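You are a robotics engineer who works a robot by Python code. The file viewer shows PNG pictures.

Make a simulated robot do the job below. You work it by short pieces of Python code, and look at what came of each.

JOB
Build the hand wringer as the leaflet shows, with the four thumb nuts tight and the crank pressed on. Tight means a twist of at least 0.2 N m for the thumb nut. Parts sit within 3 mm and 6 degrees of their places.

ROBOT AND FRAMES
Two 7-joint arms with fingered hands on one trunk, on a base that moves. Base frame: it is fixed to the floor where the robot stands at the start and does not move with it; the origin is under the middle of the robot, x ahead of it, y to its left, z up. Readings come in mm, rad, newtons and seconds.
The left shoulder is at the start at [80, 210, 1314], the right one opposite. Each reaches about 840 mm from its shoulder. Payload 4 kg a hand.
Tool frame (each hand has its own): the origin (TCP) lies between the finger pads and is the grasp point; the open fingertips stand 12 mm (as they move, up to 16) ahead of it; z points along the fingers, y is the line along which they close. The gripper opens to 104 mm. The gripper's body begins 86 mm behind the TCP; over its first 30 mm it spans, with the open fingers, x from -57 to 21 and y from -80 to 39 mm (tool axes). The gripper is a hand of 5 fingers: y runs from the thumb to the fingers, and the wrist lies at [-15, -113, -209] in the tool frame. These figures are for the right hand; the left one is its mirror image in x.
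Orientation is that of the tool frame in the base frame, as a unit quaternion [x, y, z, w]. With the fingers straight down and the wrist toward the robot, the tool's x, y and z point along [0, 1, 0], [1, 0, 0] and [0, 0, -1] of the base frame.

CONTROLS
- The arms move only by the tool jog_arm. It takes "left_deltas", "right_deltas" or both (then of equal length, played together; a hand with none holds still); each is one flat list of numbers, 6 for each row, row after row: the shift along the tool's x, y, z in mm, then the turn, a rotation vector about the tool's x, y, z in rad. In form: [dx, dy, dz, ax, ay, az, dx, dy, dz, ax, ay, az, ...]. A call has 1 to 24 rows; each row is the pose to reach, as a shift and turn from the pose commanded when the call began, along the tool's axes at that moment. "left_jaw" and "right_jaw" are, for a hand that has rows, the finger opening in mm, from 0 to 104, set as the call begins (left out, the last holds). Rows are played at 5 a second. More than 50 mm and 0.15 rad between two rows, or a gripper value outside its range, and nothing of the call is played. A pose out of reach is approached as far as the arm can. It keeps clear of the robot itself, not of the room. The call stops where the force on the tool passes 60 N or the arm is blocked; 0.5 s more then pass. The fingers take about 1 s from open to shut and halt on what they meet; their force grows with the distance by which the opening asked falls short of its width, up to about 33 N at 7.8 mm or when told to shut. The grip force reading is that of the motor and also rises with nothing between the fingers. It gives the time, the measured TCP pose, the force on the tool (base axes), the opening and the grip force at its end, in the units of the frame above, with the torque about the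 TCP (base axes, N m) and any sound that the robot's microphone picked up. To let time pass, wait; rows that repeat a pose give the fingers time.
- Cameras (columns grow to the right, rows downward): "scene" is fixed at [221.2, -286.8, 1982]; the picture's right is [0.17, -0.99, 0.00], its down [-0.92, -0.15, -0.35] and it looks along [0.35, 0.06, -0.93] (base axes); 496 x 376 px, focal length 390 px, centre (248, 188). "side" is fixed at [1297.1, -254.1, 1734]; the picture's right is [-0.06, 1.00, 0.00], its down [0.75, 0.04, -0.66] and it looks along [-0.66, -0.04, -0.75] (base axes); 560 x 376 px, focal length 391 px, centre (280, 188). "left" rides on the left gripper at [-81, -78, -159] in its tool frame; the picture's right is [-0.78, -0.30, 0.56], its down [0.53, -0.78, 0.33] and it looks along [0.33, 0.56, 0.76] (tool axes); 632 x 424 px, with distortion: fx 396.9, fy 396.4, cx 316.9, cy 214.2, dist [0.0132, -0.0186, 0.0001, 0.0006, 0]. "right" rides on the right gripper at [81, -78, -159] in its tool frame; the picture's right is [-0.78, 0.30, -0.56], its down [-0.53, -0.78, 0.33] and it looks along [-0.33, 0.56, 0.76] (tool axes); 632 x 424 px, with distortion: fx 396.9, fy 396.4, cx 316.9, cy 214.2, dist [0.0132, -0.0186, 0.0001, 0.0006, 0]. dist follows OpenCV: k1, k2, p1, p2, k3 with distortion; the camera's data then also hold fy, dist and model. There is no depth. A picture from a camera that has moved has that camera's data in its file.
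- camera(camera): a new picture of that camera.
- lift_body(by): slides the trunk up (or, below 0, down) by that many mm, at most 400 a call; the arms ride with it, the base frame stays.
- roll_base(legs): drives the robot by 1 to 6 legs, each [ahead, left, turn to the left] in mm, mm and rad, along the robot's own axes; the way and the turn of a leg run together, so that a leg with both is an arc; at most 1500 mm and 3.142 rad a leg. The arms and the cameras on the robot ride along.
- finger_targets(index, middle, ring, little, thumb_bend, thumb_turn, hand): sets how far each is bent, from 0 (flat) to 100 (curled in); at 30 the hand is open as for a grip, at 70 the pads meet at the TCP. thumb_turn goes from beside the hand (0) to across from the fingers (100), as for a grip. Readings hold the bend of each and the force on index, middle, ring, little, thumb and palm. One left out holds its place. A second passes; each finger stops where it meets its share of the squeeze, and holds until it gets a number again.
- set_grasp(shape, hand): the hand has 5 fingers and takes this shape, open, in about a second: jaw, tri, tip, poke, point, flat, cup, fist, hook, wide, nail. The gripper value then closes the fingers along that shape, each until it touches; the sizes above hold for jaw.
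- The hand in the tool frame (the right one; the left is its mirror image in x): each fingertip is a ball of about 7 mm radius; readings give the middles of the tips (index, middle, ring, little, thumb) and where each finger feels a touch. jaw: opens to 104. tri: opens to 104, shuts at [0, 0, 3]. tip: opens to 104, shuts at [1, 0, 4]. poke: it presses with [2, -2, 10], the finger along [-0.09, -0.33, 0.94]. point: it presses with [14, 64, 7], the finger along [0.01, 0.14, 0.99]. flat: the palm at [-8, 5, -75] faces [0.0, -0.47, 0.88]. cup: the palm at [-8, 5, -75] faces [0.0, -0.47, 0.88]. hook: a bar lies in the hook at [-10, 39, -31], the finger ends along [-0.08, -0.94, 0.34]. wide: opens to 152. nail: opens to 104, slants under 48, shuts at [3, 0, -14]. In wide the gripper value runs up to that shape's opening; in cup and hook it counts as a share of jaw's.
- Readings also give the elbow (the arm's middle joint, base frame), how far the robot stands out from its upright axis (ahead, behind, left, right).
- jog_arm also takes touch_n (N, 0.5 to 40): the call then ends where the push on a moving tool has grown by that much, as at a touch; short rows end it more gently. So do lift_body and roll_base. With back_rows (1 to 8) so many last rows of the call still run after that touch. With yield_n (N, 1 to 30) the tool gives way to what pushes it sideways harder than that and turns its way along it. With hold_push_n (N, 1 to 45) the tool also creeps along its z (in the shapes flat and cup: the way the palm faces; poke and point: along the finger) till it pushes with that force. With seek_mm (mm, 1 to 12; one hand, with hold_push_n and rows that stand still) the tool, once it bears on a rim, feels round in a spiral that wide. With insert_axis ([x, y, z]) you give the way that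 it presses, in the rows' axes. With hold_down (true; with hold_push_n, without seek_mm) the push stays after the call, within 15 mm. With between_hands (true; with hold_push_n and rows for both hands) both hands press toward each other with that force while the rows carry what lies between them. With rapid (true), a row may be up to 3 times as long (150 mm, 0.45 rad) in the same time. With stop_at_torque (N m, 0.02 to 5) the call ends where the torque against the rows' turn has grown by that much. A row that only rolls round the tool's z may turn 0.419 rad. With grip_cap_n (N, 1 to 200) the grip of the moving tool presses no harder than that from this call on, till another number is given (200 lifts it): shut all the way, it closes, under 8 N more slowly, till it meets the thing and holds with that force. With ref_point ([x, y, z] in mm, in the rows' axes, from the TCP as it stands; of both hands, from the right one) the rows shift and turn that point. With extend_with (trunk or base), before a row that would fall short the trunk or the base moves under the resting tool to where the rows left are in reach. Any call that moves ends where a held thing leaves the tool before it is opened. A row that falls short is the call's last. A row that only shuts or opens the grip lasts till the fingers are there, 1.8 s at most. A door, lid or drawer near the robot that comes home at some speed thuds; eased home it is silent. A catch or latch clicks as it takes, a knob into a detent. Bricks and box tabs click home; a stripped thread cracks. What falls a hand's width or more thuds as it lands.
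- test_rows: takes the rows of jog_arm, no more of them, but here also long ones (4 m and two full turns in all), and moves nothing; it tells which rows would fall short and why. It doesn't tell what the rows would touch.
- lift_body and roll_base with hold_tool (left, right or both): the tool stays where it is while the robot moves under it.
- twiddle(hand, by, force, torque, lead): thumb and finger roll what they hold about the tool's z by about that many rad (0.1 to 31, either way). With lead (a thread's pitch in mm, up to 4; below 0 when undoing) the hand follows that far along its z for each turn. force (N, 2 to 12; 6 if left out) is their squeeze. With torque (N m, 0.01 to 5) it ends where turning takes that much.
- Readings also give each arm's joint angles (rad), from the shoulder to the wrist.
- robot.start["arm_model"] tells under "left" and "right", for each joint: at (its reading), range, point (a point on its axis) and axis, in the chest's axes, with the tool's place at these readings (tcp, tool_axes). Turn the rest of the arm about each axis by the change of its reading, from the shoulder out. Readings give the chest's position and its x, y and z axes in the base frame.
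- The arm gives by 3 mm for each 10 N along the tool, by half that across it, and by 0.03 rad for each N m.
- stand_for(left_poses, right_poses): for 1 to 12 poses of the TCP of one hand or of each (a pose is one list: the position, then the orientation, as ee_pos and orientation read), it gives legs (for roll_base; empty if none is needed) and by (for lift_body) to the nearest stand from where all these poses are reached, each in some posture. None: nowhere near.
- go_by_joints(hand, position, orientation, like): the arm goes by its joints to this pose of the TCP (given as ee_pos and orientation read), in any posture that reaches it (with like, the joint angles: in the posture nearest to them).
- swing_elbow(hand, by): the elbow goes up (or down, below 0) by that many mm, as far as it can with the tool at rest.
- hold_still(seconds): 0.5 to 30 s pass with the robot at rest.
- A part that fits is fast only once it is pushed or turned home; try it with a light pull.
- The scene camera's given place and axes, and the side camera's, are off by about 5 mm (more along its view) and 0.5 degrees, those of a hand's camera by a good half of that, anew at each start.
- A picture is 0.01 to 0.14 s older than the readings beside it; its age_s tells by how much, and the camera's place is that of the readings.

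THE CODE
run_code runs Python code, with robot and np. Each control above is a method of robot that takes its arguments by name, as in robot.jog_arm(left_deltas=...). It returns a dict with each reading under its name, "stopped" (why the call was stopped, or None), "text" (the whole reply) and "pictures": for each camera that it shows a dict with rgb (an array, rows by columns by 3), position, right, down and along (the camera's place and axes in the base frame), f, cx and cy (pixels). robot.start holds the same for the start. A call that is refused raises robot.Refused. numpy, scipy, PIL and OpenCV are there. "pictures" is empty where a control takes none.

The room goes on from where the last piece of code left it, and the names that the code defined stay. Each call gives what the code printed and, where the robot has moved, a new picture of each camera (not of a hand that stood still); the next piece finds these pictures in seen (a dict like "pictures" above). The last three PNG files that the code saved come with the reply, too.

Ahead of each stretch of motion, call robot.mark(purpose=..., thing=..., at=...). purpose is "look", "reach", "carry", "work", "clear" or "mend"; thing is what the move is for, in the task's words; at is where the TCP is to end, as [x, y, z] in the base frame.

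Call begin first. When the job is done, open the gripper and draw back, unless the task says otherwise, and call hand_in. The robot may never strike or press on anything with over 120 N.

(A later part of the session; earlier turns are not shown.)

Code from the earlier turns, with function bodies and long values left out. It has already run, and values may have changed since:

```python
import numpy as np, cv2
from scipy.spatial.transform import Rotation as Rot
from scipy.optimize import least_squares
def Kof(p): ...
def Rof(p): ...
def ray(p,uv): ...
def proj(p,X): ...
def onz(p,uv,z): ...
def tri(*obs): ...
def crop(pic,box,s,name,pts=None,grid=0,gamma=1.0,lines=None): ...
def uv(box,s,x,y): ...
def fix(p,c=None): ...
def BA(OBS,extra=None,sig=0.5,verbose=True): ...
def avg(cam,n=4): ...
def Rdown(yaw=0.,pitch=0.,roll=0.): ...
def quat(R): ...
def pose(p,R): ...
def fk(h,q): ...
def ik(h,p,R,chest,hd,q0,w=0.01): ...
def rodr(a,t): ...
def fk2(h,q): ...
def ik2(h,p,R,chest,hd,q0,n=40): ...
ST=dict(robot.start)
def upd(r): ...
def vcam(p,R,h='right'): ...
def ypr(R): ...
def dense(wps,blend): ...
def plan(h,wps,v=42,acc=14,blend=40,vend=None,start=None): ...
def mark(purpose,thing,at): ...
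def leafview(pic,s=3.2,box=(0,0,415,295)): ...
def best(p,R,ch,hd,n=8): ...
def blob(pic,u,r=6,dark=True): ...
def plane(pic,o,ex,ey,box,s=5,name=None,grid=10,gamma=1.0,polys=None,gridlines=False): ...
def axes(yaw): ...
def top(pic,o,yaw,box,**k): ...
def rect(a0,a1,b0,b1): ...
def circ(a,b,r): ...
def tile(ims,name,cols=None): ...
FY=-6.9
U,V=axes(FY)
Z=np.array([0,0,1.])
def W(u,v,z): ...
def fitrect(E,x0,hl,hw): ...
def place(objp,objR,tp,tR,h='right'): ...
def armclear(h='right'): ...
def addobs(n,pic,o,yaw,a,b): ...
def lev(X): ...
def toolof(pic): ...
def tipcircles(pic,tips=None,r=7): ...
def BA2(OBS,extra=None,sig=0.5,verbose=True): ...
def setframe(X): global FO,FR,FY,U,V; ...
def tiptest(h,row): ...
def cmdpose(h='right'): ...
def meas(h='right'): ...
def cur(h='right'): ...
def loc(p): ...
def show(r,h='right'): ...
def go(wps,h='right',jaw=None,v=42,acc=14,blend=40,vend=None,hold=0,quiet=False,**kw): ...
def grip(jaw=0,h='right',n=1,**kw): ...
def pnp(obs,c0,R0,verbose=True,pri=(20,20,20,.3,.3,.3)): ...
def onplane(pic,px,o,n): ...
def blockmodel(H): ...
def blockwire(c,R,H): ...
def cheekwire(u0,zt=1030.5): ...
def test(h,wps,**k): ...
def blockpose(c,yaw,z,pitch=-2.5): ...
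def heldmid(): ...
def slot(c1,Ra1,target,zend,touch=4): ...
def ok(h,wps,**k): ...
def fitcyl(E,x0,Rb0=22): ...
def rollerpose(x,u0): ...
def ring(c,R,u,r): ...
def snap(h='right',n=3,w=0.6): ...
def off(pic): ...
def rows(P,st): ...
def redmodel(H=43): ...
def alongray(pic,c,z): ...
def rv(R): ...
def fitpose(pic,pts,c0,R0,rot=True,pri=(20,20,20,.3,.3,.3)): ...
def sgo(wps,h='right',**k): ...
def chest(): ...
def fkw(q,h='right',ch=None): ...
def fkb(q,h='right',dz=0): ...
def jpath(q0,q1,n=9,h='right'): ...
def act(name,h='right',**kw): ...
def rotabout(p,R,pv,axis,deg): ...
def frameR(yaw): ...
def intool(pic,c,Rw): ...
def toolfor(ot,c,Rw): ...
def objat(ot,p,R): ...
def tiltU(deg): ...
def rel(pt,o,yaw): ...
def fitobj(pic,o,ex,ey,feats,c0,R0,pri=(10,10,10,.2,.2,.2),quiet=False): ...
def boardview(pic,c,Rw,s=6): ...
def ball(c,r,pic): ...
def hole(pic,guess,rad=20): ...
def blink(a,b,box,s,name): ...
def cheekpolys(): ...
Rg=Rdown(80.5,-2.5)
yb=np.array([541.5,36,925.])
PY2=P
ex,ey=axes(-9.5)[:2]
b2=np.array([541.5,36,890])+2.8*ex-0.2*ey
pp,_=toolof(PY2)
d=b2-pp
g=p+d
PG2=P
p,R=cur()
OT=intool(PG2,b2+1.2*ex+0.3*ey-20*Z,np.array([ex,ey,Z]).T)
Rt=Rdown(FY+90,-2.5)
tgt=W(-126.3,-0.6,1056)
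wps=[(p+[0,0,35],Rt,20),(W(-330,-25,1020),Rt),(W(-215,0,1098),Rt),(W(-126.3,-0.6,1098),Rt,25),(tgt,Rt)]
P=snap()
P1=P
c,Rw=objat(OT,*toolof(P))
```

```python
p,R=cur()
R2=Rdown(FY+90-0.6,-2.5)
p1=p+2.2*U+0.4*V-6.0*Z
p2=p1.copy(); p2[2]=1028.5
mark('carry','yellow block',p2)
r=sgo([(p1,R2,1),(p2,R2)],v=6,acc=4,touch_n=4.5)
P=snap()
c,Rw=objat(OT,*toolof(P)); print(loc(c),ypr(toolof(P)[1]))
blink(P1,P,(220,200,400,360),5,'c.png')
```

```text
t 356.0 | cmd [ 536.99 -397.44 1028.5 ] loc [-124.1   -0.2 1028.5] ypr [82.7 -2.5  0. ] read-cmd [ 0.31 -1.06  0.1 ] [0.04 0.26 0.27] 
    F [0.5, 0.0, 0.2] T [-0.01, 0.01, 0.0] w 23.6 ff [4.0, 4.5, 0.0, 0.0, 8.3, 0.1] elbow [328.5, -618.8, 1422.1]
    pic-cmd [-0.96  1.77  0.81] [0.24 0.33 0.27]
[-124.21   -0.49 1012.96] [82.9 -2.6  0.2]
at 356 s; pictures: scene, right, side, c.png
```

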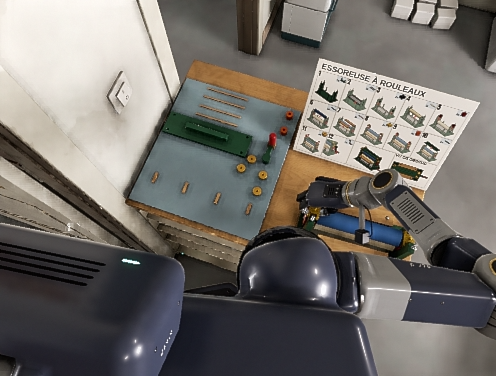

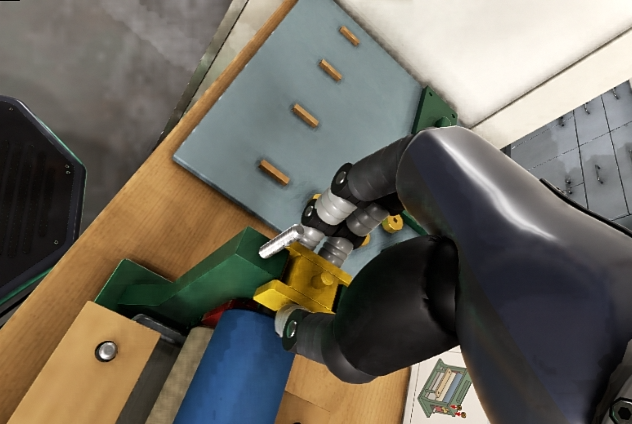

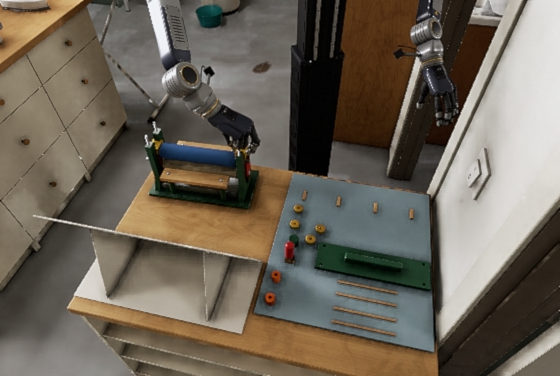

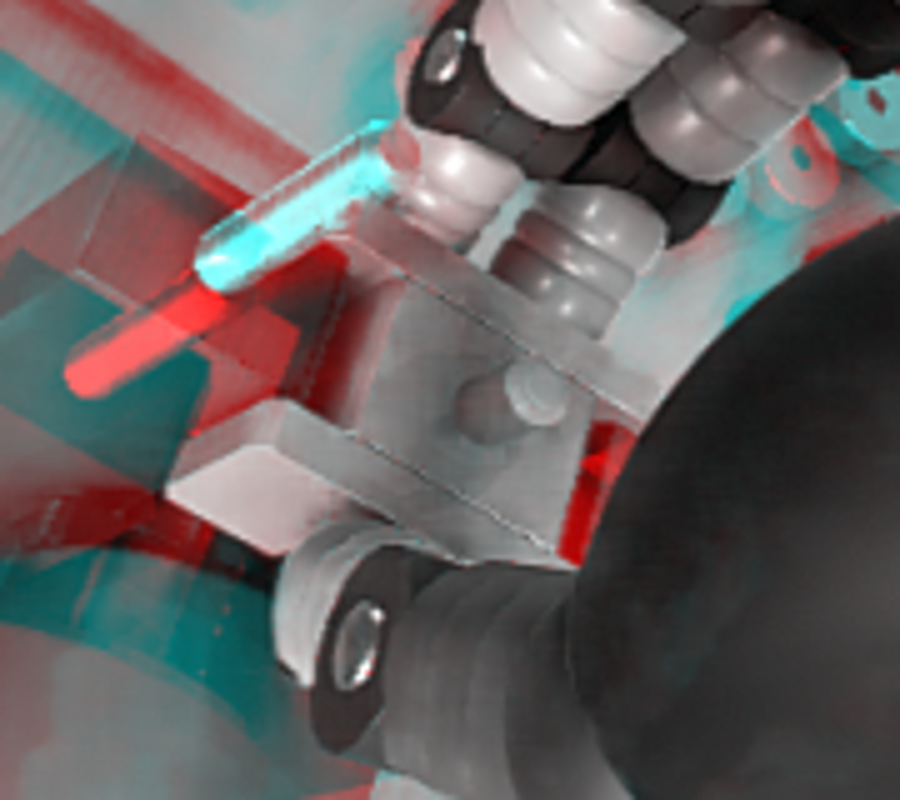

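```python
p,R=cur()
mark('clear','yellow block',p+70*Z)
r=grip(38)
P=snap(); PYL=P
crop(P,(150,150,450,424),3.2,'a.png',gamma=0.8)
top(P,W(-125,0,1007.5),FY,(-35,35,-35,35),s=10,name='b.png',gamma=0.8,polys=[rect(-13.8,13.8,-19.5,19.5)])
```

```text
t 357.5 | cmd [ 536.99 -397.44 1028.5 ] loc [-124.1   -0.2 1028.5] ypr [82.7 -2.5  0. ] read-cmd [ 0.51 -1.26  0.5 ] [0.04 0.15 0.15] 
    F [-1.3, 0.2, 0.0] T [0.02, 0.04, -0.03] w 37.3 ff [0.0, 0.0, 0.1, 0.0, 0.0, 0.1] elbow [328.5, -618.8, 1422.1]
    tips [[8.7, 25.8, 3.7], [-7.7, 26.0, 4.1], [-24.7, -6.4, -55.8], [-37.2, -7.6, -63.9], [-0.4, -26.3, 3.0]] [56.0, 56.0, 95.0, 97.0, 56.0, 100.0]
    pic-cmd [-0.76  1.71  1.09] [0.21 0.31 0.24]
at 358 s; pictures: scene, right, side, a.png, b.png
```

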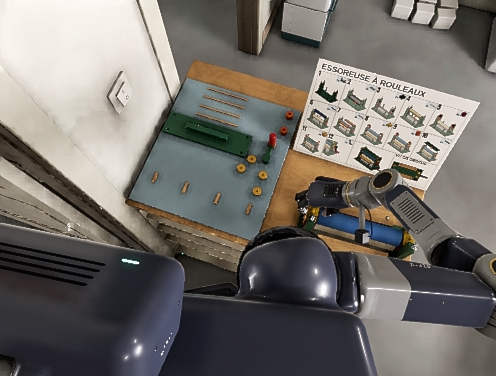

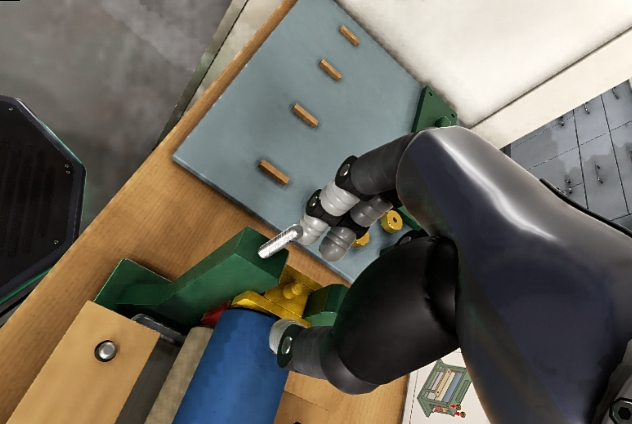

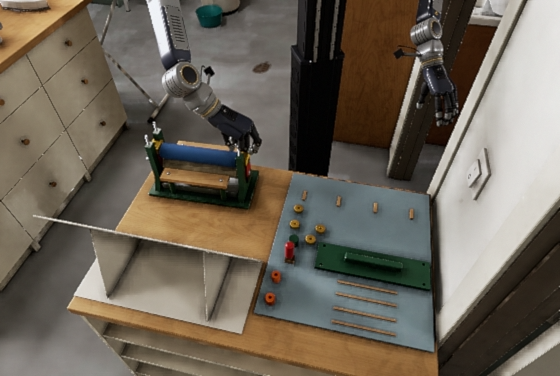

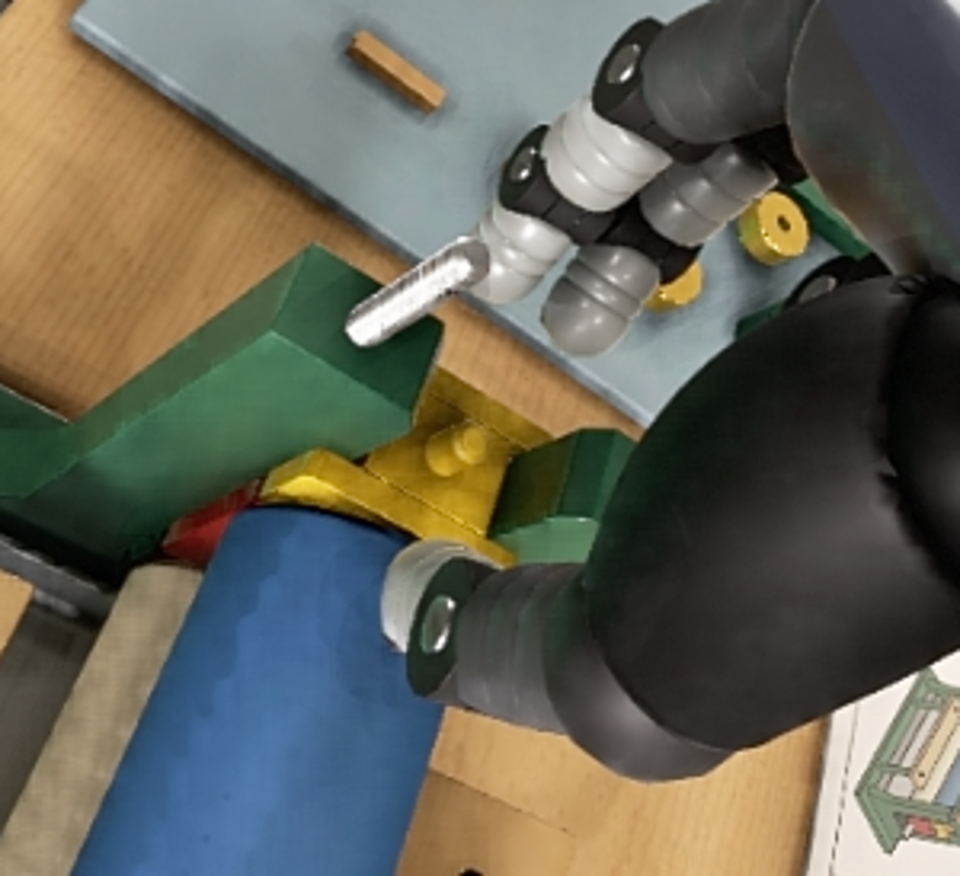

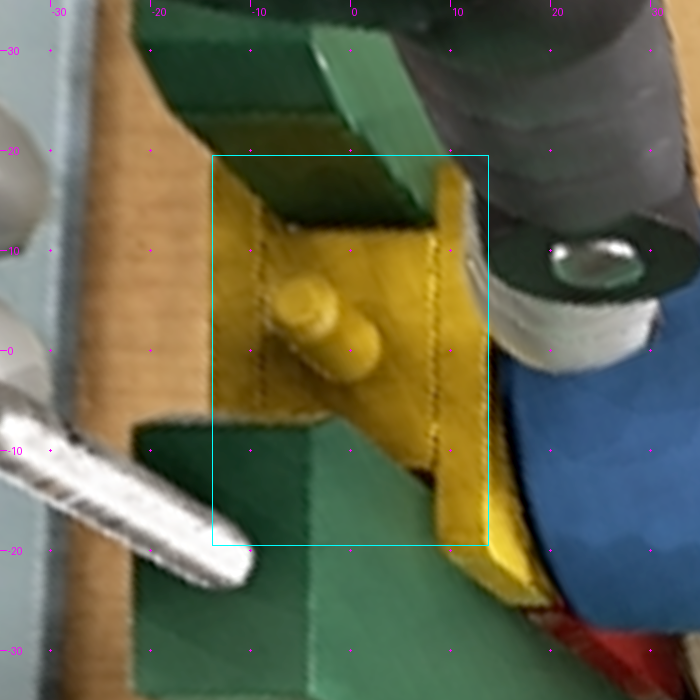

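```python
def handspheres(y0=25):
    S=[]
    def seg(a,b,ra,rb,n=4):
        for t in np.linspace(0,1,n): S.append(np.r_[np.array(a)*(1-t)+np.array(b)*t,ra*(1-t)+rb*t])
    for x in (9,-8):
        seg((x,y0,4),(x,y0+9,-18),8,9); seg((x,y0+9,-18),(x,y0+15,-42),9,10); seg((x,y0+15,-42),(x,24,-85),10,13)
    seg((-28,27,-40),(-25,-7,-55),10,8); seg((-28,27,-40),(-28,22,-85),10,13)
    seg((-44,20,-50),(-37,-8,-64),10,8); seg((-44,20,-50),(-46,14,-88),10,13)
    seg((0,-y0,3),(1,-y0-9,-18),8,11); seg((1,-y0-9,-18),(3,-y0-20,-48),11,17); seg((3,-y0-20,-48),(3,-52,-90),17,25)
    for x in (-37,-18,1):
        seg((x,15,-95),(x,-60,-140),21,24,6)
    seg((-15,-60,-150),(-15,-113,-209),38,45,4)
    seg((10,-70,-150),(81,-78,-159),12,14,4); S.append([81,-78,-159,28])
    return np.array(S)
BL,BR,TR,TL=[np.array(a,float) for a in [(776,-326,873),(704,-735,873),(857,-763,1125),(930,-351,1125)]]
def drect(P,A,B,D):
    e1=B-A; e2=D-A
    s=np.clip((P-A)@e1/(e1@e1),0,1); t=np.clip((P-A)@e2/(e2@e2),0,1)
    return np.linalg.norm(P-(A+s[:,None]*e1+t[:,None]*e2),axis=1)
def dcyl(P,c,r,zt):
    dr=np.maximum(np.hypot(P[:,0]-c[0],P[:,1]-c[1])-r,0); dz=np.maximum(P[:,2]-zt,0); return np.hypot(dr,dz)
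def hclear(p,R,y0=25,others=()):
    S=handspheres(y0); P=p+S[:,:3]@R.T; r=S[:,3]
    out=[(drect(P,BL,BR,TL)-r).min(),(dcyl(P,(776.5,-257),10.5,945)-r).min()]
    for o in others: out.append((dcyl(P,o,10.5,894)-r).min())
    return np.round(out)
S1=np.array([829.9,-287.8,888.]); S2=np.array([888,-297.3,888.])
sh=np.array([291,-319,1424.])
print(Rdown(0,0,20).round(2)); print(Rdown(0,10,0).round(2))
for nm,s,oth in (('S1',S1,[S2]),('S2',S2,[])):
    print(nm)
    for yaw in (-90,-60,-30,-15,0,15,30,45,60):
        row=[]
        for roll in (0,10,-10,20,-20):
            R=Rdown(yaw,0,roll); w=s+R@np.array([-15,-113,-209.])
            row.append(f"r{roll}:{hclear(s,R,others=oth)} d{np.linalg.norm(w-sh):.0f}")
        print(yaw,' | '.join(row))
```

```text
[[ 0.    1.    0.  ]
 [ 0.94  0.    0.34]
 [ 0.34  0.   -0.94]]
[[ 0.    0.98 -0.17]
 [ 1.    0.    0.  ]
 [ 0.   -0.17 -0.98]]
S1
-90 r0:[-0. 11. 33.] d634 | r10:[-4.  5. 32.] d608 | r-10:[ 4. 21. 33.] d665 | r20:[-7.  5. 32.] d587 | r-20:[ 8. 31. 31.] d699
-60 r0:[-2.  5. 18.] d585 | r10:[-5. -6. 20.] d560 | r-10:[ 3. 15. 16.] d615 | r20:[ -5. -16.  19.] d541 | r-20:[ 7. 21. 13.] d648
-30 r0:[-10. -13.   8.] d548 | r10:[ -9. -12.  10.] d534 | r-10:[ -2. -10.   7.] d568 | r20:[-9. -7. 11.] d527 | r-20:[ 8. -2.  5.] d593
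-15 r0:[-10. -11.   9.] d539 | r10:[-15.  -3.   9.] d533 | r-10:[  1. -16.   9.] d551 | r20:[-20.   5.  10.] d534 | r-20:[ 14. -16.   8.] d568
0 r0:[-9. -1.  9.] d537 | r10:[-15.   9.   8.] d541 | r-10:[  6. -11.   9.] d540 | r20:[-19.  18.   7.] d551 | r-20:[ 20. -19.  10.] d549
15 r0:[-6. 11.  9.] d543 | r10:[-20.  21.   8.] d556 | r-10:[12.  0. 11.] d536 | r20:[-19.  28.   5.] d574 | r-20:[ 23. -10.  12.] d536
30 r0:[-4. 23. 14.] d556 | r10:[-19.  33.  12.] d577 | r-10:[14. 13. 16.] d541 | r20:[-22.  34.   9.] d602 | r-20:[19.  2. 17.] d532
45 r0:[-7. 35. 21.] d575 | r10:[-20.  41.  19.] d603 | r-10:[ 7. 25. 22.] d553 | r20:[-22.  41.  12.] d633 | r-20:[11. 15. 22.] d536
60 r0:[-10.  40.  28.] d598 | r10:[-22.  39.  21.] d630 | r-10:[-2. 29. 28.] d571 | r20:[-33.  39.  13.] d664 | r-20:[ 2. 17. 28.] d548
S2
-90 r0:[ 5. 63.] d681 | r10:[ 3. 47.] d653 | r-10:[11. 74.] d713 | r20:[ 3. 29.] d631 | r-20:[21. 85.] d747
-60 r0:[-2. 59.] d631 | r10:[-11.  47.] d605 | r-10:[12. 70.] d661 | r20:[-15.  34.] d585 | r-20:[27. 78.] d694
-30 r0:[-5. 41.] d594 | r10:[-20.  38.] d580 | r-10:[13. 46.] d614 | r20:[-21.  36.] d572 | r-20:[31. 52.] d638
-15 r0:[-9. 39.] d585 | r10:[-15.  41.] d580 | r-10:[ 9. 38.] d597 | r20:[-20.  45.] d580 | r-20:[30. 40.] d613
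0 r0:[-17.  42.] d584 | r10:[-20.  49.] d588 | r-10:[ 5. 36.] d586 | r20:[-21.  57.] d598 | r-20:[26. 31.] d594
15 r0:[-15.  50.] d591 | r10:[-20.  61.] d604 | r-10:[-3. 39.] d583 | r20:[-25.  69.] d622 | r-20:[19. 28.] d581
30 r0:[-20.  61.] d605 | r10:[-26.  73.] d626 | r-10:[-10.  48.] d588 | r20:[-31.  81.] d651 | r-20:[11. 33.] d577
45 r0:[-22.  73.] d625 | r10:[-33.  85.] d652 | r-10:[-21.  59.] d601 | r20:[-41.  91.] d683 | r-20:[ 1. 42.] d582
60 r0:[-35.  86.] d648 | r10:[-38.  97.] d680 | r-10:[-22.  70.] d620 | r20:[-28.  97.] d715 | r-20:[-15.  53.] d596
at 358 s; pictures: none, as the robot has not moved
```

```python
from scipy.spatial.transform import Slerp
def pathclear(wps,y0=25,others=(),start=None):
    p,R=start or cur(); out=[]
    for w in wps:
        q,Q=np.array(w[0],float),w[1]
        sl=Slerp([0,1],Rot.from_matrix([R,Q]))
        m=np.min([hclear(p+(q-p)*t,sl(t).as_matrix(),y0,others) for t in np.linspace(0,1,12)],axis=0)
        out.append(m); p,R=q,Q
    return out
p,R=cur()
RS1=Rdown(36,0,-12)
wps=[(p+[0,0,72],R,25),(np.array([690,-310,1085.]),Rdown(58,0,-8)),(S1+[-14,14,105],RS1),(S1+[-3,4,42],RS1)]
print(pathclear(wps,others=[S2])); print(ok('right',wps))
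print(pathclear([(S1,RS1)],others=[S2],start=(wps[-1][0],RS1)))
for u in (-125,125):
    for roll in (-12,-18):
        for z in (1098,1028):
            s=robot.stand_for(right_poses=[list(W(u,0,z))+list(quat(Rdown(FY+90,0,roll)))])
            print(u,roll,z,s['text'][:100])
```

```text
[array([252., 249., 349.]), array([163., 144., 244.]), array([51., 45., 99.]), array([24., 24., 38.])]
(13, "right hand would fall short: row 8 (row 8: the arm would meet the robot's body; short by 39.0 mm and 0.105 rad; another posture of the arm reaches the last pose; with extend_with the robot looks for a place from which the rows are in reach)")
[array([13., 16., 18.])]
-125 -12 1098 legs: []
by: 0.0
-125 -12 1028 legs: []
by: 0.0
-125 -18 1098 legs: []
by: 0.0
-125 -18 1028 legs: []
by: 0.0
125 -12 1098 legs: []
by: 0.0
125 -12 1028 legs: []
by: -100.0
125 -18 1098 legs: []
by: 0.0
125 -18 1028 legs: []
by: -100.0
at 358 s; pictures: scene, side
```

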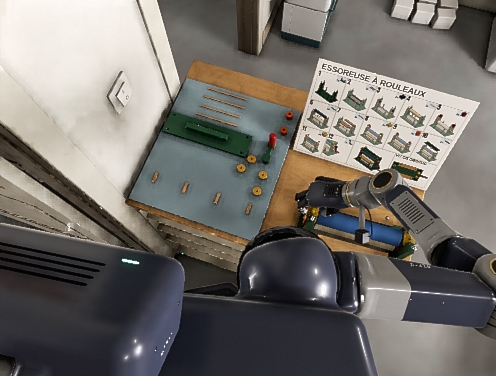

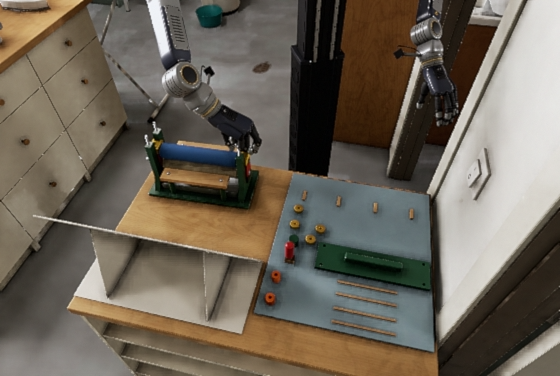

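```python
def tlong(poses,h='right'):
    p,R=cur(h); rows=[]
    for q,Q in poses:
        rows+=list(R.T@(np.array(q,float)-p))+list(Rot.from_matrix(R.T@Q).as_rotvec())
    r=robot.test_rows(**{h+'_deltas':[float(x) for x in rows]})
    return r['text'][:330]
p,R=cur()
for mid,Rm in [((640,-270,1060),Rdown(75,0,-6)),((620,-260,1040),Rdown(83,0,-6)),((700,-290,1040),Rdown(70,0,-8)),((680,-250,1020),Rdown(60,0,-8))]:
    wps=[(p+[0,0,66],R,25),(W(-190,5,1092),R,25),(np.array(mid,float),Rm),(S1+[-14,14,105],RS1),(S1+[-3,4,42],RS1),(S1,RS1)]
    print(mid,pathclear(wps,others=[S2]),ok('right',wps))
```

```text
(640, -270, 1060) [array([252., 249., 349.]), array([284., 248., 364.]), array([209., 150., 272.]), array([51., 45., 99.]), array([24., 24., 38.]), array([13., 16., 18.])] (15, 'right hand would fall short: row 11, 12, 13 (row 11: joint 3, 5 at its end (1 is at the shoulder); short by 27.0 mm and 0.122 rad; another posture of the arm reaches the last pose; with extend_with the robot looks for a place from which the rows are in reach)')
(620, -260, 1040) [array([252., 249., 349.]), array([284., 248., 364.]), array([218., 156., 283.]), array([51., 43., 99.]), array([24., 24., 38.]), array([13., 16., 18.])] (16, 'right hand would fall short: row 12, 13, 14 (row 12: joint 3, 5 at its end (1 is at the shoulder); short by 21.0 mm and 0.105 rad; another posture of the arm reaches the last pose; with extend_with the robot looks for a place from which the rows are in reach)')
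(700, -290, 1040) [array([252., 249., 349.]), array([284., 248., 364.]), array([143.,  97., 209.]), array([51., 45., 99.]), array([24., 24., 38.]), array([13., 16., 18.])] (16, 'right hand would fall short: row 12, 13, 14 (row 12: joint 3, 5 at its end (1 is at the shoulder); short by 18.0 mm and 0.105 rad; another posture of the arm reaches the last pose; with extend_with the robot looks for a place from which the rows are in reach)')
(680, -250, 1020) [array([252., 249., 349.]), array([284., 248., 364.]), array([164.,  92., 217.]), array([51., 43., 99.]), array([24., 24., 38.]), array([13., 16., 18.])] (15, 'right hand would fall short: row 11, 12, 13 (row 11: joint 3, 5 at its end (1 is at the shoulder); short by 39.0 mm and 0.14 rad; another posture of the arm reaches the last pose; with extend_with the robot looks for a place from which the rows are in reach)')
at 358 s; pictures: scene, side
```

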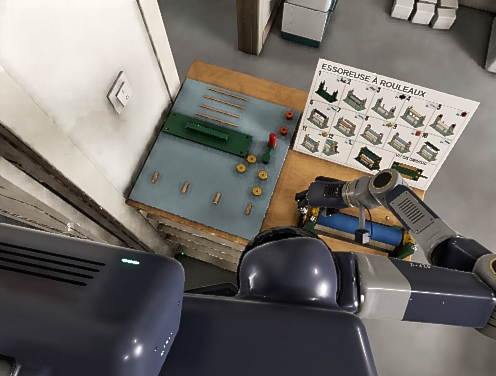

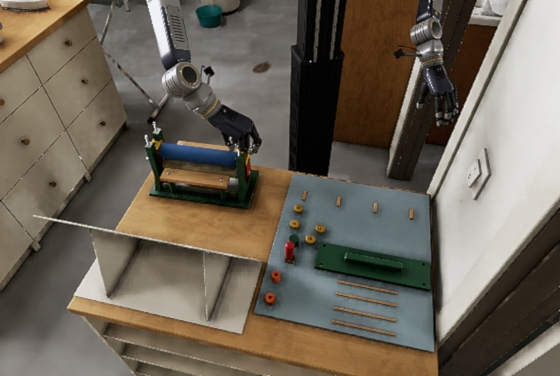

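```python
RNG=np.array(robot.start['arm_model']['right']['range']); print(RNG.T)
def iks(p,R,dz=0,n=40,h='right',seed=0):
    rng=np.random.default_rng(seed); out=[]
    RG=np.array(robot.start['arm_model'][h]['range'])
    def f(q):
        a,b,P=fkb(q,h,dz); return np.r_[(a-p)/100,Rot.from_matrix(b@R.T).as_rotvec()]
    for i in range(n):
        q0=rng.uniform(RG[:,0],RG[:,1])
        s=least_squares(f,q0,bounds=(RG[:,0],RG[:,1]),max_nfev=60)
        if s.cost<1e-6: out.append(np.r_[s.x,fkb(s.x,h,dz)[2][3]])
    out=np.array(out)
    return out[np.argsort(out[:,2])] if len(out) else out
np.set_printoptions(linewidth=200,suppress=True,precision=2)
import time; t=time.time()
print(iks(S1,RS1,n=30)); print(time.time()-t)
```

```text
[[-1.87 -1.15 -2.57  0.03 -2.86 -2.01 -3.  ]
 [ 1.87  2.16  2.57  2.57  2.86  2.01  3.  ]]
[[   0.64    1.21   -2.55    0.76    0.13   -0.01    1.68  562.57 -412.98 1337.79]
 [   0.73    1.14   -2.3     0.76   -1.84    0.11   -2.92  543.96 -437.08 1314.38]
 [   0.76    1.11   -2.22    0.76   -1.86    0.15   -3.    536.84 -443.06 1305.32]
 [   0.76    1.11   -2.22    0.76   -1.86    0.15   -3.    536.46 -443.34 1304.84]
 [   0.81    0.69   -1.1     0.76    0.78   -0.53   -0.52  448.63 -416.81 1189.66]
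 [   0.38    0.53    0.      0.76    0.38   -0.69   -0.94  427.16 -323.32 1158.53]
 [   0.36    0.54    0.03    0.76   -2.77    0.69    2.19  427.32 -320.95 1158.6 ]
 [   0.29    0.54    0.19    0.76   -2.83    0.71    2.13  428.25 -307.64 1159.34]
 [   0.26    0.54    0.26    0.76   -2.85    0.71    2.11  428.94 -301.66 1160.04]
 [   0.25    0.54    0.28    0.76   -2.86    0.71    2.1   429.14 -300.2  1160.25]
 [   0.25    0.54    0.29    0.76   -2.86    0.71    2.1   429.24 -299.5  1160.35]
 [   0.24    0.55    0.29    0.76   -2.86    0.71    2.1   429.26 -299.34 1160.37]
 [   0.23    0.55    0.31    0.76    0.27   -0.72   -1.05  429.49 -297.12 1160.68]
 [   0.06    0.6     0.73    0.76    0.12   -0.74   -1.21  438.28 -262.03 1170.92]
 [   0.02    0.62    0.84    0.76    0.07   -0.74   -1.26  441.96 -252.7  1175.38]
 [  -0.05    0.68    1.08    0.76   -0.03   -0.74   -1.37  452.3  -233.05 1188.16]
 [  -0.07    0.71    1.17    0.76   -0.07   -0.74   -1.41  456.93 -226.32 1193.96]
 [  -0.11    0.86    1.58    0.76    2.85    0.71    1.51  486.18 -201.25 1231.1 ]
 [  -0.11    0.86    1.59    0.76    2.85    0.71    1.5   486.38 -201.15 1231.36]
 [  -0.11    0.88    1.64    0.76    2.82    0.71    1.47  490.78 -199.32 1237.01]
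 [   0.11    1.21    2.54    0.76    2.29    0.49    0.91  566.51 -239.95 1336.96]
 [   0.12    1.22    2.56    0.76   -0.87   -0.48   -2.25  567.87 -242.57 1338.88]
 [   0.12    1.22    2.56    0.76    2.27    0.48    0.89  568.19 -243.3  1339.27]]
7.818782091140747
at 358 s; pictures: none, as the robot has not moved
```

```python
p,R=cur()
for mid,Rm in [((620,-385,1095),Rdown(50,0,-8)),((620,-385,1095),Rdown(36,0,-12)),((640,-380,1085),Rdown(70,0,-12)),((690,-360,1050),Rdown(60,0,-12)),((690,-360,1050),Rdown(36,0,-12)),((690,-350,1050),Rdown(20,0,-12))]:
    wps=[(p+[0,0,68],R,25),(W(-125,55,1096),Rdown(75,0,-3),25),(np.array(mid,float),Rm),(S1+[-14,14,105],RS1),(S1+[-3,4,42],RS1),(S1,RS1)]
    print(mid,np.min(pathclear(wps,others=[S2]),0),ok('right',wps))
```

```text
(620, -385, 1095) [13. 16. 18.] (16, "right hand would fall short: row 7 (row 7: the arm would meet the robot's body; short by 11.0 mm and 0.052 rad; another posture of the arm reaches the last pose; with extend_with the robot looks for a place from which the rows are in reach)")
(620, -385, 1095) [13. 16. 18.] (18, "right hand would fall short: row 7 (row 7: the arm would meet the robot's body; short by 5.0 mm and 0.105 rad; another posture of the arm reaches the last pose; with extend_with the robot looks for a place from which the rows are in reach)")
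(640, -380, 1085) [13. 16. 18.] (14, 'right hand would fall short: row 10, 11, 12 (row 10: joint 3, 5 at its end (1 is at the shoulder); short by 30.0 mm and 0.087 rad; another posture of the arm reaches the last pose; with extend_with the robot looks for a place from which the rows are in reach)')
(690, -360, 1050) [13. 16. 18.] (14, 'right hand would fall short: row 10, 11, 12 (row 10: joint 3, 5 at its end (1 is at the shoulder); short by 30.0 mm and 0.087 rad; another posture of the arm reaches the last pose; with extend_with the robot looks for a place from which the rows are in reach)')
(690, -360, 1050) [13. 16. 18.] (16, "right hand would fall short: row 8, 9, 10, 11, 12, 13, 14 (row 8: the arm would meet the robot's body; short by 19.0 mm and 0.105 rad; another posture of the arm reaches the last pose; with extend_with the robot looks for a place from which the rows are in reach)")
(690, -350, 1050) [13. 16. 18.] (18, "right hand would fall short: row 8 (row 8: the arm would meet the robot's body; short by 16.0 mm and 0.122 rad; another posture of the arm reaches the last pose; with extend_with the robot looks for a place from which the rows are in reach)")
at 358 s; pictures: scene, side
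```

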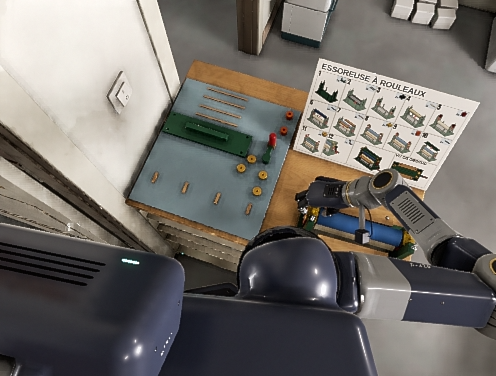

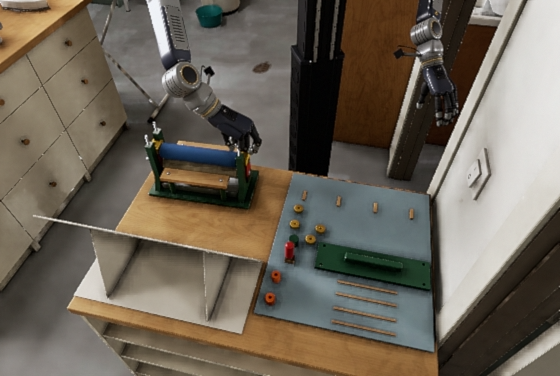

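```python
def thin(a):
    if len(a)==0: return a
    keep=[]
    for r_ in a:
        if not any(np.abs(r_[:7]-k[:7]).max()<0.45 for k in keep): keep.append(r_)
    return np.array(keep)
for u in (-125,125):
    for yaw in (FY+90,FY-90):
        print(u,yaw); print(thin(iks(W(u,0,1030),Rdown(yaw,0,-14),n=22)))
```

```text
-125 83.34489496863593
[[   1.7     1.69   -2.53    1.84    2.86   -0.38   -2.36  343.48 -611.35 1477.81]
 [   1.78    1.63   -2.45    1.84   -0.55    0.42    1.    321.1  -617.06 1460.06]
 [   1.47    0.04   -0.37    1.84    0.74   -2.01   -2.    281.75 -316.52 1125.98]
 [  -0.98   -1.15    1.1     1.84   -1.45    0.94    1.51  208.6  -585.41 1312.25]
 [  -0.75   -0.61    1.39    1.84    1.27   -1.5    -1.68  194.7  -467.8  1183.09]
 [  -0.7    -0.37    1.53    1.84   -2.06    1.73    1.37  218.94 -405.61 1147.45]
 [   0.02    1.08    2.      1.84    2.38    1.99   -0.06  538.86 -214.17 1293.4 ]
 [   0.2     1.38    2.2     1.84   -1.09   -1.72    2.86  582.13 -259.56 1382.89]
 [  -1.21   -0.05    2.28    1.84    0.77   -1.99   -1.98  276.41 -322.42 1126.18]]
-125 -96.65510503136407
[[  -0.7     0.23    1.09    1.76   -0.93   -2.01    1.25  305.7  -259.17 1132.37]
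 [  -0.76    0.26    1.17    1.76    2.17    1.98   -1.91  306.21 -248.82 1134.72]
 [  -0.73    1.19    2.01    1.76    1.32    1.06   -2.07  407.47  -62.55 1323.44]
 [  -0.54    1.49    2.26    1.76   -2.24   -0.74    1.27  468.54  -77.52 1416.18]]
125 83.34489496863593
[[   1.86    1.6    -2.53    1.03   -0.21    1.18    0.44  296.78 -619.41 1451.2 ]
 [   1.86    0.73   -0.61    1.03   -2.13    1.99    0.77  291.24 -508.09 1192.04]
 [  -1.03   -1.15    1.52    1.03   -1.26    1.53    0.83  219.54 -585.22 1304.68]
 [  -1.03   -1.15    1.53    1.03    1.88   -1.53   -2.31  219.48 -584.69 1303.58]
 [   0.99    1.12    1.57    1.03    2.15    2.     -0.09  519.97 -465.15 1297.  ]
 [   1.      1.23    1.76    1.03   -1.19   -1.91    3.    528.77 -475.78 1329.28]
 [  -1.21   -0.77    2.36    1.03   -2.      1.93    0.81  274.54 -518.77 1201.72]
 [   1.2     1.57    2.43    1.03    1.23    1.52   -0.15  499.05 -536.21 1440.74]
 [  -1.29   -0.72    2.56    1.03    0.99   -2.     -2.38  293.97 -506.37 1190.77]]
125 -96.65510503136407
[[   1.63    0.35   -0.77    1.59   -0.45   -1.74    0.97  303.16 -408.38 1139.42]
 [   1.49    0.31   -0.58    1.59    2.63    1.71   -2.23  313.   -393.22 1135.76]
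 [   1.11    0.27   -0.1     1.59    2.5     1.65   -2.32  334.47 -363.74 1132.27]
 [   0.74    0.29    0.37    1.59   -0.74   -1.58    0.74  355.85 -338.37 1133.52]
 [  -1.21   -1.14    1.27    1.59   -2.59    1.7    -1.36  270.47 -594.25 1305.57]
 [   0.12    0.6     1.34    1.59   -1.11   -1.26    0.49  448.96 -262.21 1177.34]
 [   0.17    1.21    1.94    1.59    1.48    0.66   -2.78  566.16 -250.07 1327.89]
 [   0.38    1.55    2.3     1.59   -2.41   -0.3     0.75  591.27 -312.83 1434.86]]
at 358 s; pictures: none, as the robot has not moved
```

```python
def swivel(P):
    s,e,w=P[1],P[3],P[5]; a=(w-s)/np.linalg.norm(w-s); d=np.array([0,0,-1.]); d=d-a*(a@d); d/=np.linalg.norm(d); r=np.cross(d,a)  # r: to the right
    return np.degrees(np.arctan2((e-s)@r,(e-s)@d))
def wrap(a): return (a+np.pi)%(2*np.pi)-np.pi
def sweep(p,R,dz=0,angs=range(-60,161,20),verbose=True):
    def sol(ang,q0):
        def f(q):
            a,b,P=fkb(q,'right',dz); return np.r_[(a-p)/100,Rot.from_matrix(b@R.T).as_rotvec(),wrap(np.radians(swivel(P)-ang))]
        s=least_squares(f,q0,max_nfev=50); return s.x,s.cost
    res={}
    q,c=sol(0,np.array([.4,.4,0,1.2,.3,-1.,-.5]))
    if c>1e-6: return None
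    res[0]=q
    for seq in ([a for a in angs if a>0],[a for a in angs if a<0][::-1]):
        q=res[0]
        for a in seq:
            q,c=sol(a,q); res[a]=q
    out=[]
    for a in sorted(res):
        q=wrap(res[a].copy())
        if q[5]>0: q[4]=wrap(q[4]+np.pi); q[5]*=-1; q[6]=wrap(q[6]+np.pi)
        m=np.minimum(q-RNG[:,0],RNG[:,1]-q)
        out.append((a,q,m.min(),int(m.argmin())+1))
        if verbose: print(a,q.round(2),round(m.min(),2),int(m.argmin())+1)
    return out
print(swivel(fkb(np.array(ST['right_joint angles']))[2]))
for nm,pp_,RR in [('S1',S1,RS1),('S2',S2,Rdown(10,0,-18)),('L83',W(-125,0,1030),Rdown(FY+90,0,-12)),('L-97',W(-125,0,1030),Rdown(FY-90,0,-12)),('R83',W(125,0,1030),Rdown(FY+90,0,-18)),('R-97',W(125,0,1030),Rdown(FY-90,0,-18))]:
    for dz in (0,-80,-160):
        o=sweep(pp_,RR,dz,verbose=False)
        print(nm,dz,None if o is None else ' '.join(f"{a}:{m:.2f}(j{j})" for a,q,m,j in o))
```

```text
117.24801711533142
S1 0 -60:0.72(j4) -40:0.72(j4) -20:0.72(j4) 0:0.72(j4) 20:0.72(j4) 40:0.72(j4) 60:0.72(j4) 80:0.72(j4) 100:0.57(j3) 120:0.28(j3) 140:-0.00(j3) 160:-0.29(j3)
S1 -80 -60:1.02(j4) -40:1.02(j6) -20:1.02(j6) 0:1.02(j4) 20:1.02(j4) 40:0.96(j1) 60:0.88(j1) 80:0.85(j3) 100:0.57(j3) 120:0.30(j3) 140:0.02(j3) 160:-0.28(j3)
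S1 -160 -60:0.85(j6) -40:0.80(j6) -20:0.78(j6) 0:0.81(j6) 20:0.89(j6) 40:0.92(j1) 60:0.82(j1) 80:0.81(j1) 100:0.63(j3) 120:0.36(j3) 140:0.07(j3) 160:-0.25(j3)
S2 0 -60:0.30(j4) -40:0.30(j4) -20:0.30(j4) 0:0.30(j4) 20:0.30(j4) 40:0.30(j4) 60:0.30(j4) 80:0.30(j4) 100:0.30(j4) 120:0.30(j4) 140:0.06(j3) 160:-0.26(j3)
S2 -80 -60:0.72(j4) -40:0.72(j4) -20:0.72(j4) 0:0.72(j4) 20:0.72(j4) 40:0.72(j4) 60:0.72(j4) 80:0.72(j4) 100:0.65(j3) 120:0.34(j3) 140:0.04(j3) 160:-0.27(j3)
S2 -160 -60:0.95(j4) -40:0.95(j4) -20:0.95(j4) 0:0.95(j4) 20:0.94(j6) 40:0.95(j4) 60:0.95(j4) 80:0.95(j4) 100:0.68(j3) 120:0.38(j3) 140:0.07(j3) 160:-0.25(j3)
L83 0 -60:-0.14(j6) -40:-0.21(j6) -20:-0.17(j6) 0:-0.03(j6) 20:-0.50(j1) 40:-0.49(j1) 60:-0.41(j1) 80:-0.29(j1) 100:-0.15(j1) 120:0.02(j1) 140:-0.16(j5) 160:-0.28(j3)
L83 -80 -60:-0.36(j6) -40:-0.46(j6) -20:-0.42(j6) 0:-0.24(j6) 20:-0.13(j1) 40:-0.32(j1) 60:-0.33(j1) 80:-0.28(j1) 100:-0.19(j1) 120:-0.05(j1) 140:-0.14(j5) 160:-0.19(j3)
L83 -160 -60:-0.57(j6) -40:-0.72(j6) -20:-0.64(j6) 0:-0.41(j6) 20:-0.13(j6) 40:-0.11(j1) 60:-0.22(j1) 80:-0.25(j1) 100:-0.23(j1) 120:-0.14(j1) 140:-0.18(j5) 160:-0.25(j2)
L-97 0 -60:0.60(j6) -40:0.33(j6) -20:0.09(j6) 0:-0.12(j6) 20:-0.25(j6) 40:-0.27(j6) 60:-0.18(j6) 80:0.00(j6) 100:0.23(j7) 120:0.16(j7) 140:0.00(j3) 160:-0.27(j3)
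L-97 -80 -60:0.48(j6) -40:0.19(j6) -20:-0.08(j6) 0:-0.32(j6) 20:-0.49(j6) 40:-0.52(j6) 60:-0.39(j6) 80:-0.16(j6) 100:0.10(j6) 120:0.20(j7) 140:0.13(j3) 160:-0.19(j3)
L-97 -160 -60:0.38(j6) -40:0.09(j6) -20:-0.21(j6) 0:-0.49(j6) 20:-0.72(j6) 40:-0.77(j6) 60:-0.59(j6) 80:-0.33(j6) 100:-0.04(j6) 120:0.22(j2) 140:-0.03(j2) 160:-0.23(j2)
R83 0 -60:-0.11(j6) -40:-0.19(j6) -20:-0.19(j6) 0:-0.12(j6) 20:0.01(j6) 40:-0.18(j1) 60:-0.27(j1) 80:-0.29(j1) 100:-0.25(j1) 120:-0.17(j1) 140:-0.08(j5) 160:-0.26(j3)
R83 -80 -60:-0.30(j6) -40:-0.39(j6) -20:-0.39(j6) 0:-0.30(j6) 20:-0.14(j6) 40:-0.19(j1) 60:-0.30(j1) 80:-0.33(j1) 100:-0.31(j1) 120:-0.23(j1) 140:-0.10(j5) 160:-0.22(j3)
R83 -160 -60:-0.47(j6) -40:-0.57(j6) -20:-0.56(j6) 0:-0.44(j6) 20:-0.26(j6) 40:-0.17(j1) 60:-0.29(j1) 80:-0.34(j1) 100:-0.34(j1) 120:-0.27(j1) 140:-0.14(j5) 160:-0.17(j3)
R-97 0 -60:0.96(j6) -40:0.72(j6) -20:0.51(j6) 0:0.33(j6) 20:0.20(j6) 40:-0.01(j1) 60:-0.06(j1) 80:-0.02(j1) 100:0.07(j1) 120:0.21(j1) 140:0.03(j3) 160:-0.26(j3)
R-97 -80 -60:0.82(j6) -40:0.57(j6) -20:0.33(j6) 0:0.14(j6) 20:-0.01(j6) 40:-0.07(j6) 60:-0.03(j6) 80:-0.03(j1) 100:0.03(j1) 120:0.15(j1) 140:0.13(j3) 160:-0.20(j3)
R-97 -160 -60:0.69(j6) -40:0.42(j6) -20:0.18(j6) 0:-0.04(j6) 20:-0.20(j6) 40:-0.26(j6) 60:-0.21(j6) 80:-0.06(j6) 100:0.00(j1) 120:0.08(j1) 140:0.04(j2) 160:-0.12(j2)
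at 358 s; pictures: none, as the robot has not moved
```

```python
p,R=cur()
base=[(p+[0,0,68],R),(W(-125,55,1096),Rdown(75,0,-3)),((620,-385,1095),Rdown(36,0,-12)),(S1+[-14,14,105],RS1),(S1,RS1),(S1+[-14,14,105],RS1)]
print('A',tlong(base))
print('L-97',tlong(base+[((700,-330,1060),Rdown(-30,0,-12)),(W(-125,60,1098),Rdown(FY-90,0,-12)),(W(-125,0,1098),Rdown(FY-90,0,-12)),(W(-125,0,1028),Rdown(FY-90,0,-12))]))
print('R-97',tlong(base+[((700,-330,1060),Rdown(-10,0,-12)),((600,-520,1098),Rdown(-60,0,-12)),(W(125,0,1098),Rdown(FY-90,0,-12)),(W(125,0,1028),Rdown(FY-90,0,-12))]))
print('L83',tlong(base+[((700,-330,1060),Rdown(60,0,-12)),(W(-125,60,1098),Rdown(FY+90,0,-12)),(W(-125,0,1098),Rdown(FY+90,0,-12)),(W(-125,0,1028),Rdown(FY+90,0,-12))]))
```

```text
A right hand would fall short: row 3 (row 3: the arm would meet the robot's body; short by 16.0 mm and 0.332 rad; another posture of the arm reaches the last pose; with extend_with the robot looks for a place from which the rows are in reach)
right fingertips at the last pose, as now bent (base frame): [[832.0, -252.0, 987.0], [84
L-97 right hand would fall short: row 3 (row 3: the arm would meet the robot's body; short by 16.0 mm and 0.332 rad; another posture of the arm reaches the last pose; with extend_with the robot looks for a place from which the rows are in reach)
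right fingertips at the last pose, as now bent (base frame): [[542.0, -423.0, 1022.0], [5
R-97 right hand would fall short: row 3 (row 3: the arm would meet the robot's body; short by 16.0 mm and 0.332 rad; another posture of the arm reaches the last pose; with extend_with the robot looks for a place from which the rows are in reach)
right fingertips at the last pose, as now bent (base frame): [[513.0, -671.0, 1022.0], [4
L83 right hand would fall short: row 3 (row 3: the arm would meet the robot's body; short by 16.0 mm and 0.332 rad; another posture of the arm reaches the last pose; with extend_with the robot looks for a place from which the rows are in reach)
right fingertips at the last pose, as now bent (base frame): [[532.0, -370.0, 1022.0], [5
at 358 s; pictures: scene, side
```

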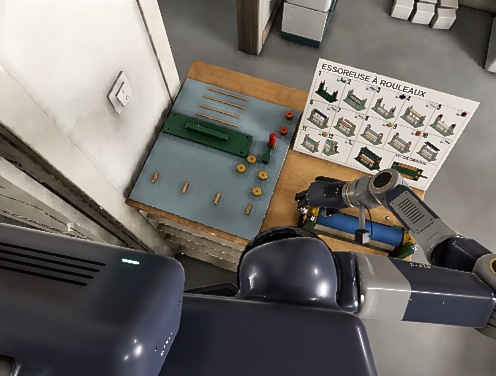

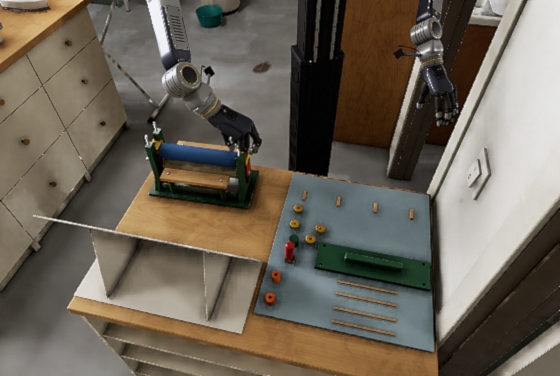

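```python
p,R=cur()
def solve(p,R,ang,q0,dz=0):
    def f(q):
        a,b,P=fkb(q,'right',dz); return np.r_[(a-p)/100,Rot.from_matrix(b@R.T).as_rotvec(),wrap(np.radians(swivel(P)-ang))]
    s=least_squares(f,q0,max_nfev=80); return s.x
q0=solve(p+[0,0,72],R,120,np.array(ST['right_joint angles'])); print(q0)
pre=S1+[-14,14,105]
for ang in (20,60):
    q1=solve(pre,RS1,ang,np.array([.7,.55,-.6,1,.6,-.7,-.7])); print(ang,q1)
    jpath(q0,q1,9)
    print([hclear(*fkb(q0+(q1-q0)*s)[:2]).tolist() for s in np.linspace(0,1,9)])
```

```text
[ 1.8   1.72 -2.19  1.81  2.47 -0.83 -1.72]
20 [ 0.73  0.54 -0.63  1.2   0.43 -0.98 -0.53]
0.0 [ 537. -397. 1101.] [82.7 -2.5 -0. ] elbow [ 312. -615. 1481.] cam [ 446. -471. 1256.]
0.12 [ 611. -365. 1107.] [88.8 -0.6 -8.8] elbow [ 350. -614. 1434.] cam [ 505. -443. 1251.]
0.25 [ 681. -328. 1122.] [ 90.1   0.3 -17.2] elbow [ 387. -602. 1386.] cam [ 557. -406. 1251.]
0.38 [ 743. -295. 1142.] [ 86.4  -0.9 -24. ] elbow [ 418. -578. 1339.] cam [ 600. -367. 1253.]
0.5 [ 793. -270. 1155.] [ 78.2  -4.4 -27.7] elbow [ 440. -545. 1295.] cam [ 635. -329. 1252.]
0.62 [ 829. -258. 1151.] [ 67.2  -8.3 -27.4] elbow [ 452. -505. 1254.] cam [ 662. -296. 1244.]
0.75 [ 848. -256. 1123.] [ 55.8  -9.8 -23.3] elbow [ 452. -463. 1217.] cam [ 682. -269. 1223.]
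0.88 [ 846. -262. 1069.] [ 45.4  -7.2 -17.3] elbow [ 440. -420. 1186.] cam [ 691. -246. 1186.]
1.0 [ 816. -274.  993.] [ 36.   0. -12.] elbow [ 416. -382. 1161.] cam [ 687. -229. 1132.]
[[289.0, 281.0], [242.0, 223.0], [196.0, 188.0], [161.0, 184.0], [134.0, 196.0], [114.0, 197.0], [93.0, 172.0], [73.0, 120.0], [51.0, 45.0]]
60 [ 1.03  0.87 -1.45  1.19  0.73 -0.76 -0.11]
0.0 [ 537. -397. 1101.] [82.7 -2.5 -0. ] elbow [ 312. -615. 1481.] cam [ 446. -471. 1256.]
0.12 [ 582. -392. 1087.] [82.4  1.5 -2.4] elbow [ 340. -616. 1448.] cam [ 486. -453. 1245.]
0.25 [ 630. -381. 1077.] [79.9  4.3 -5.5] elbow [ 367. -610. 1415.] cam [ 524. -429. 1233.]
0.38 [ 677. -366. 1069.] [75.5  5.7 -8.6] elbow [ 393. -599. 1382.] cam [ 560. -399. 1221.]
0.5 [ 720. -348. 1061.] [ 69.4   5.7 -11.3] elbow [ 415. -583. 1350.] cam [ 593. -366. 1208.]
0.62 [ 756. -328. 1051.] [ 61.9   4.5 -13. ] elbow [ 433. -561. 1318.] cam [ 623. -331. 1194.]
0.75 [ 785. -309. 1038.] [ 53.5   2.7 -13.6] elbow [ 447. -536. 1287.] cam [ 649. -296. 1177.]
0.88 [ 806. -291. 1019.] [ 44.7   1.1 -13.2] elbow [ 454. -508. 1259.] cam [ 671. -261. 1157.]
1.0 [ 816. -274.  993.] [ 36.   0. -12.] elbow [ 456. -479. 1232.] cam [ 687. -229. 1132.]
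[[289.0, 281.0], [247.0, 238.0], [203.0, 194.0], [160.0, 155.0], [121.0, 123.0], [87.0, 98.0], [65.0, 81.0], [57.0, 67.0], [51.0, 45.0]]
at 358 s; pictures: none, as the robot has not moved
```

```python
p,R=cur()
mark('clear','yellow block',p+[0,0,72])
r=sgo([(p+[0,0,72],R)],v=40)
q1=solve(pre,RS1,55,np.array([1,.8,-1.4,1.2,.7,-.7,-.1]))
mark('reach','orange spring',S1)
r=act('go_by_joints',position=[float(x) for x in pre],orientation=[float(x) for x in quat(RS1)],like=[float(x) for x in q1])
print(cur()[0],ypr(cur()[1]),ST['right_joint angles'])
P=snap(); PS0=P
crop(P,(0,0,632,424),1.8,'a.png',gamma=0.8,lines=None)
top(P,np.array([858,-292,894.]),-9.5,(-70,70,-70,70),s=6,name='b.png',gamma=0.8)
```

```text
t 358.8 | cmd [ 536.99 -397.44 1100.5 ] loc [-124.1   -0.2 1100.5] ypr [82.7 -2.5  0. ] read-cmd [-0.09  0.14 -0.5 ] [0.04 0.27 0.15] 
    F [0.3, 0.0, -0.2] T [-0.02, -0.02, 0.02] w 37.3 ff [0.1, 0.0, 0.0, 0.1, 0.1, 0.0] elbow [307.5, -613.4, 1474.4]
t 362.1 | cmd [ 815.98 -273.74  993.01] loc [-279.3   262.57  993.01] ypr [ 36.  -0. -12.] read-cmd [ 0.52 -0.56 -0.11] [-0.06  0.03 -0.06] 
    F [-0.2, 0.3, 1.1] T [-0.03, -0.01, 0.01] w 37.3 ff [0.1, 0.0, 0.0, 0.0, 0.1, 0.0] elbow [445.6, -471.7, 1213.9]
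[ 815.98 -273.74  993.01] [ 36.  -0. -12.] [1.025, 0.794, -1.332, 1.215, 0.665, -0.815, -0.173]
    pic-cmd [-0.64  1.06  0.67] [0.19 0.03 0.16]
at 362 s; pictures: scene, right, side, a.png, b.png
```

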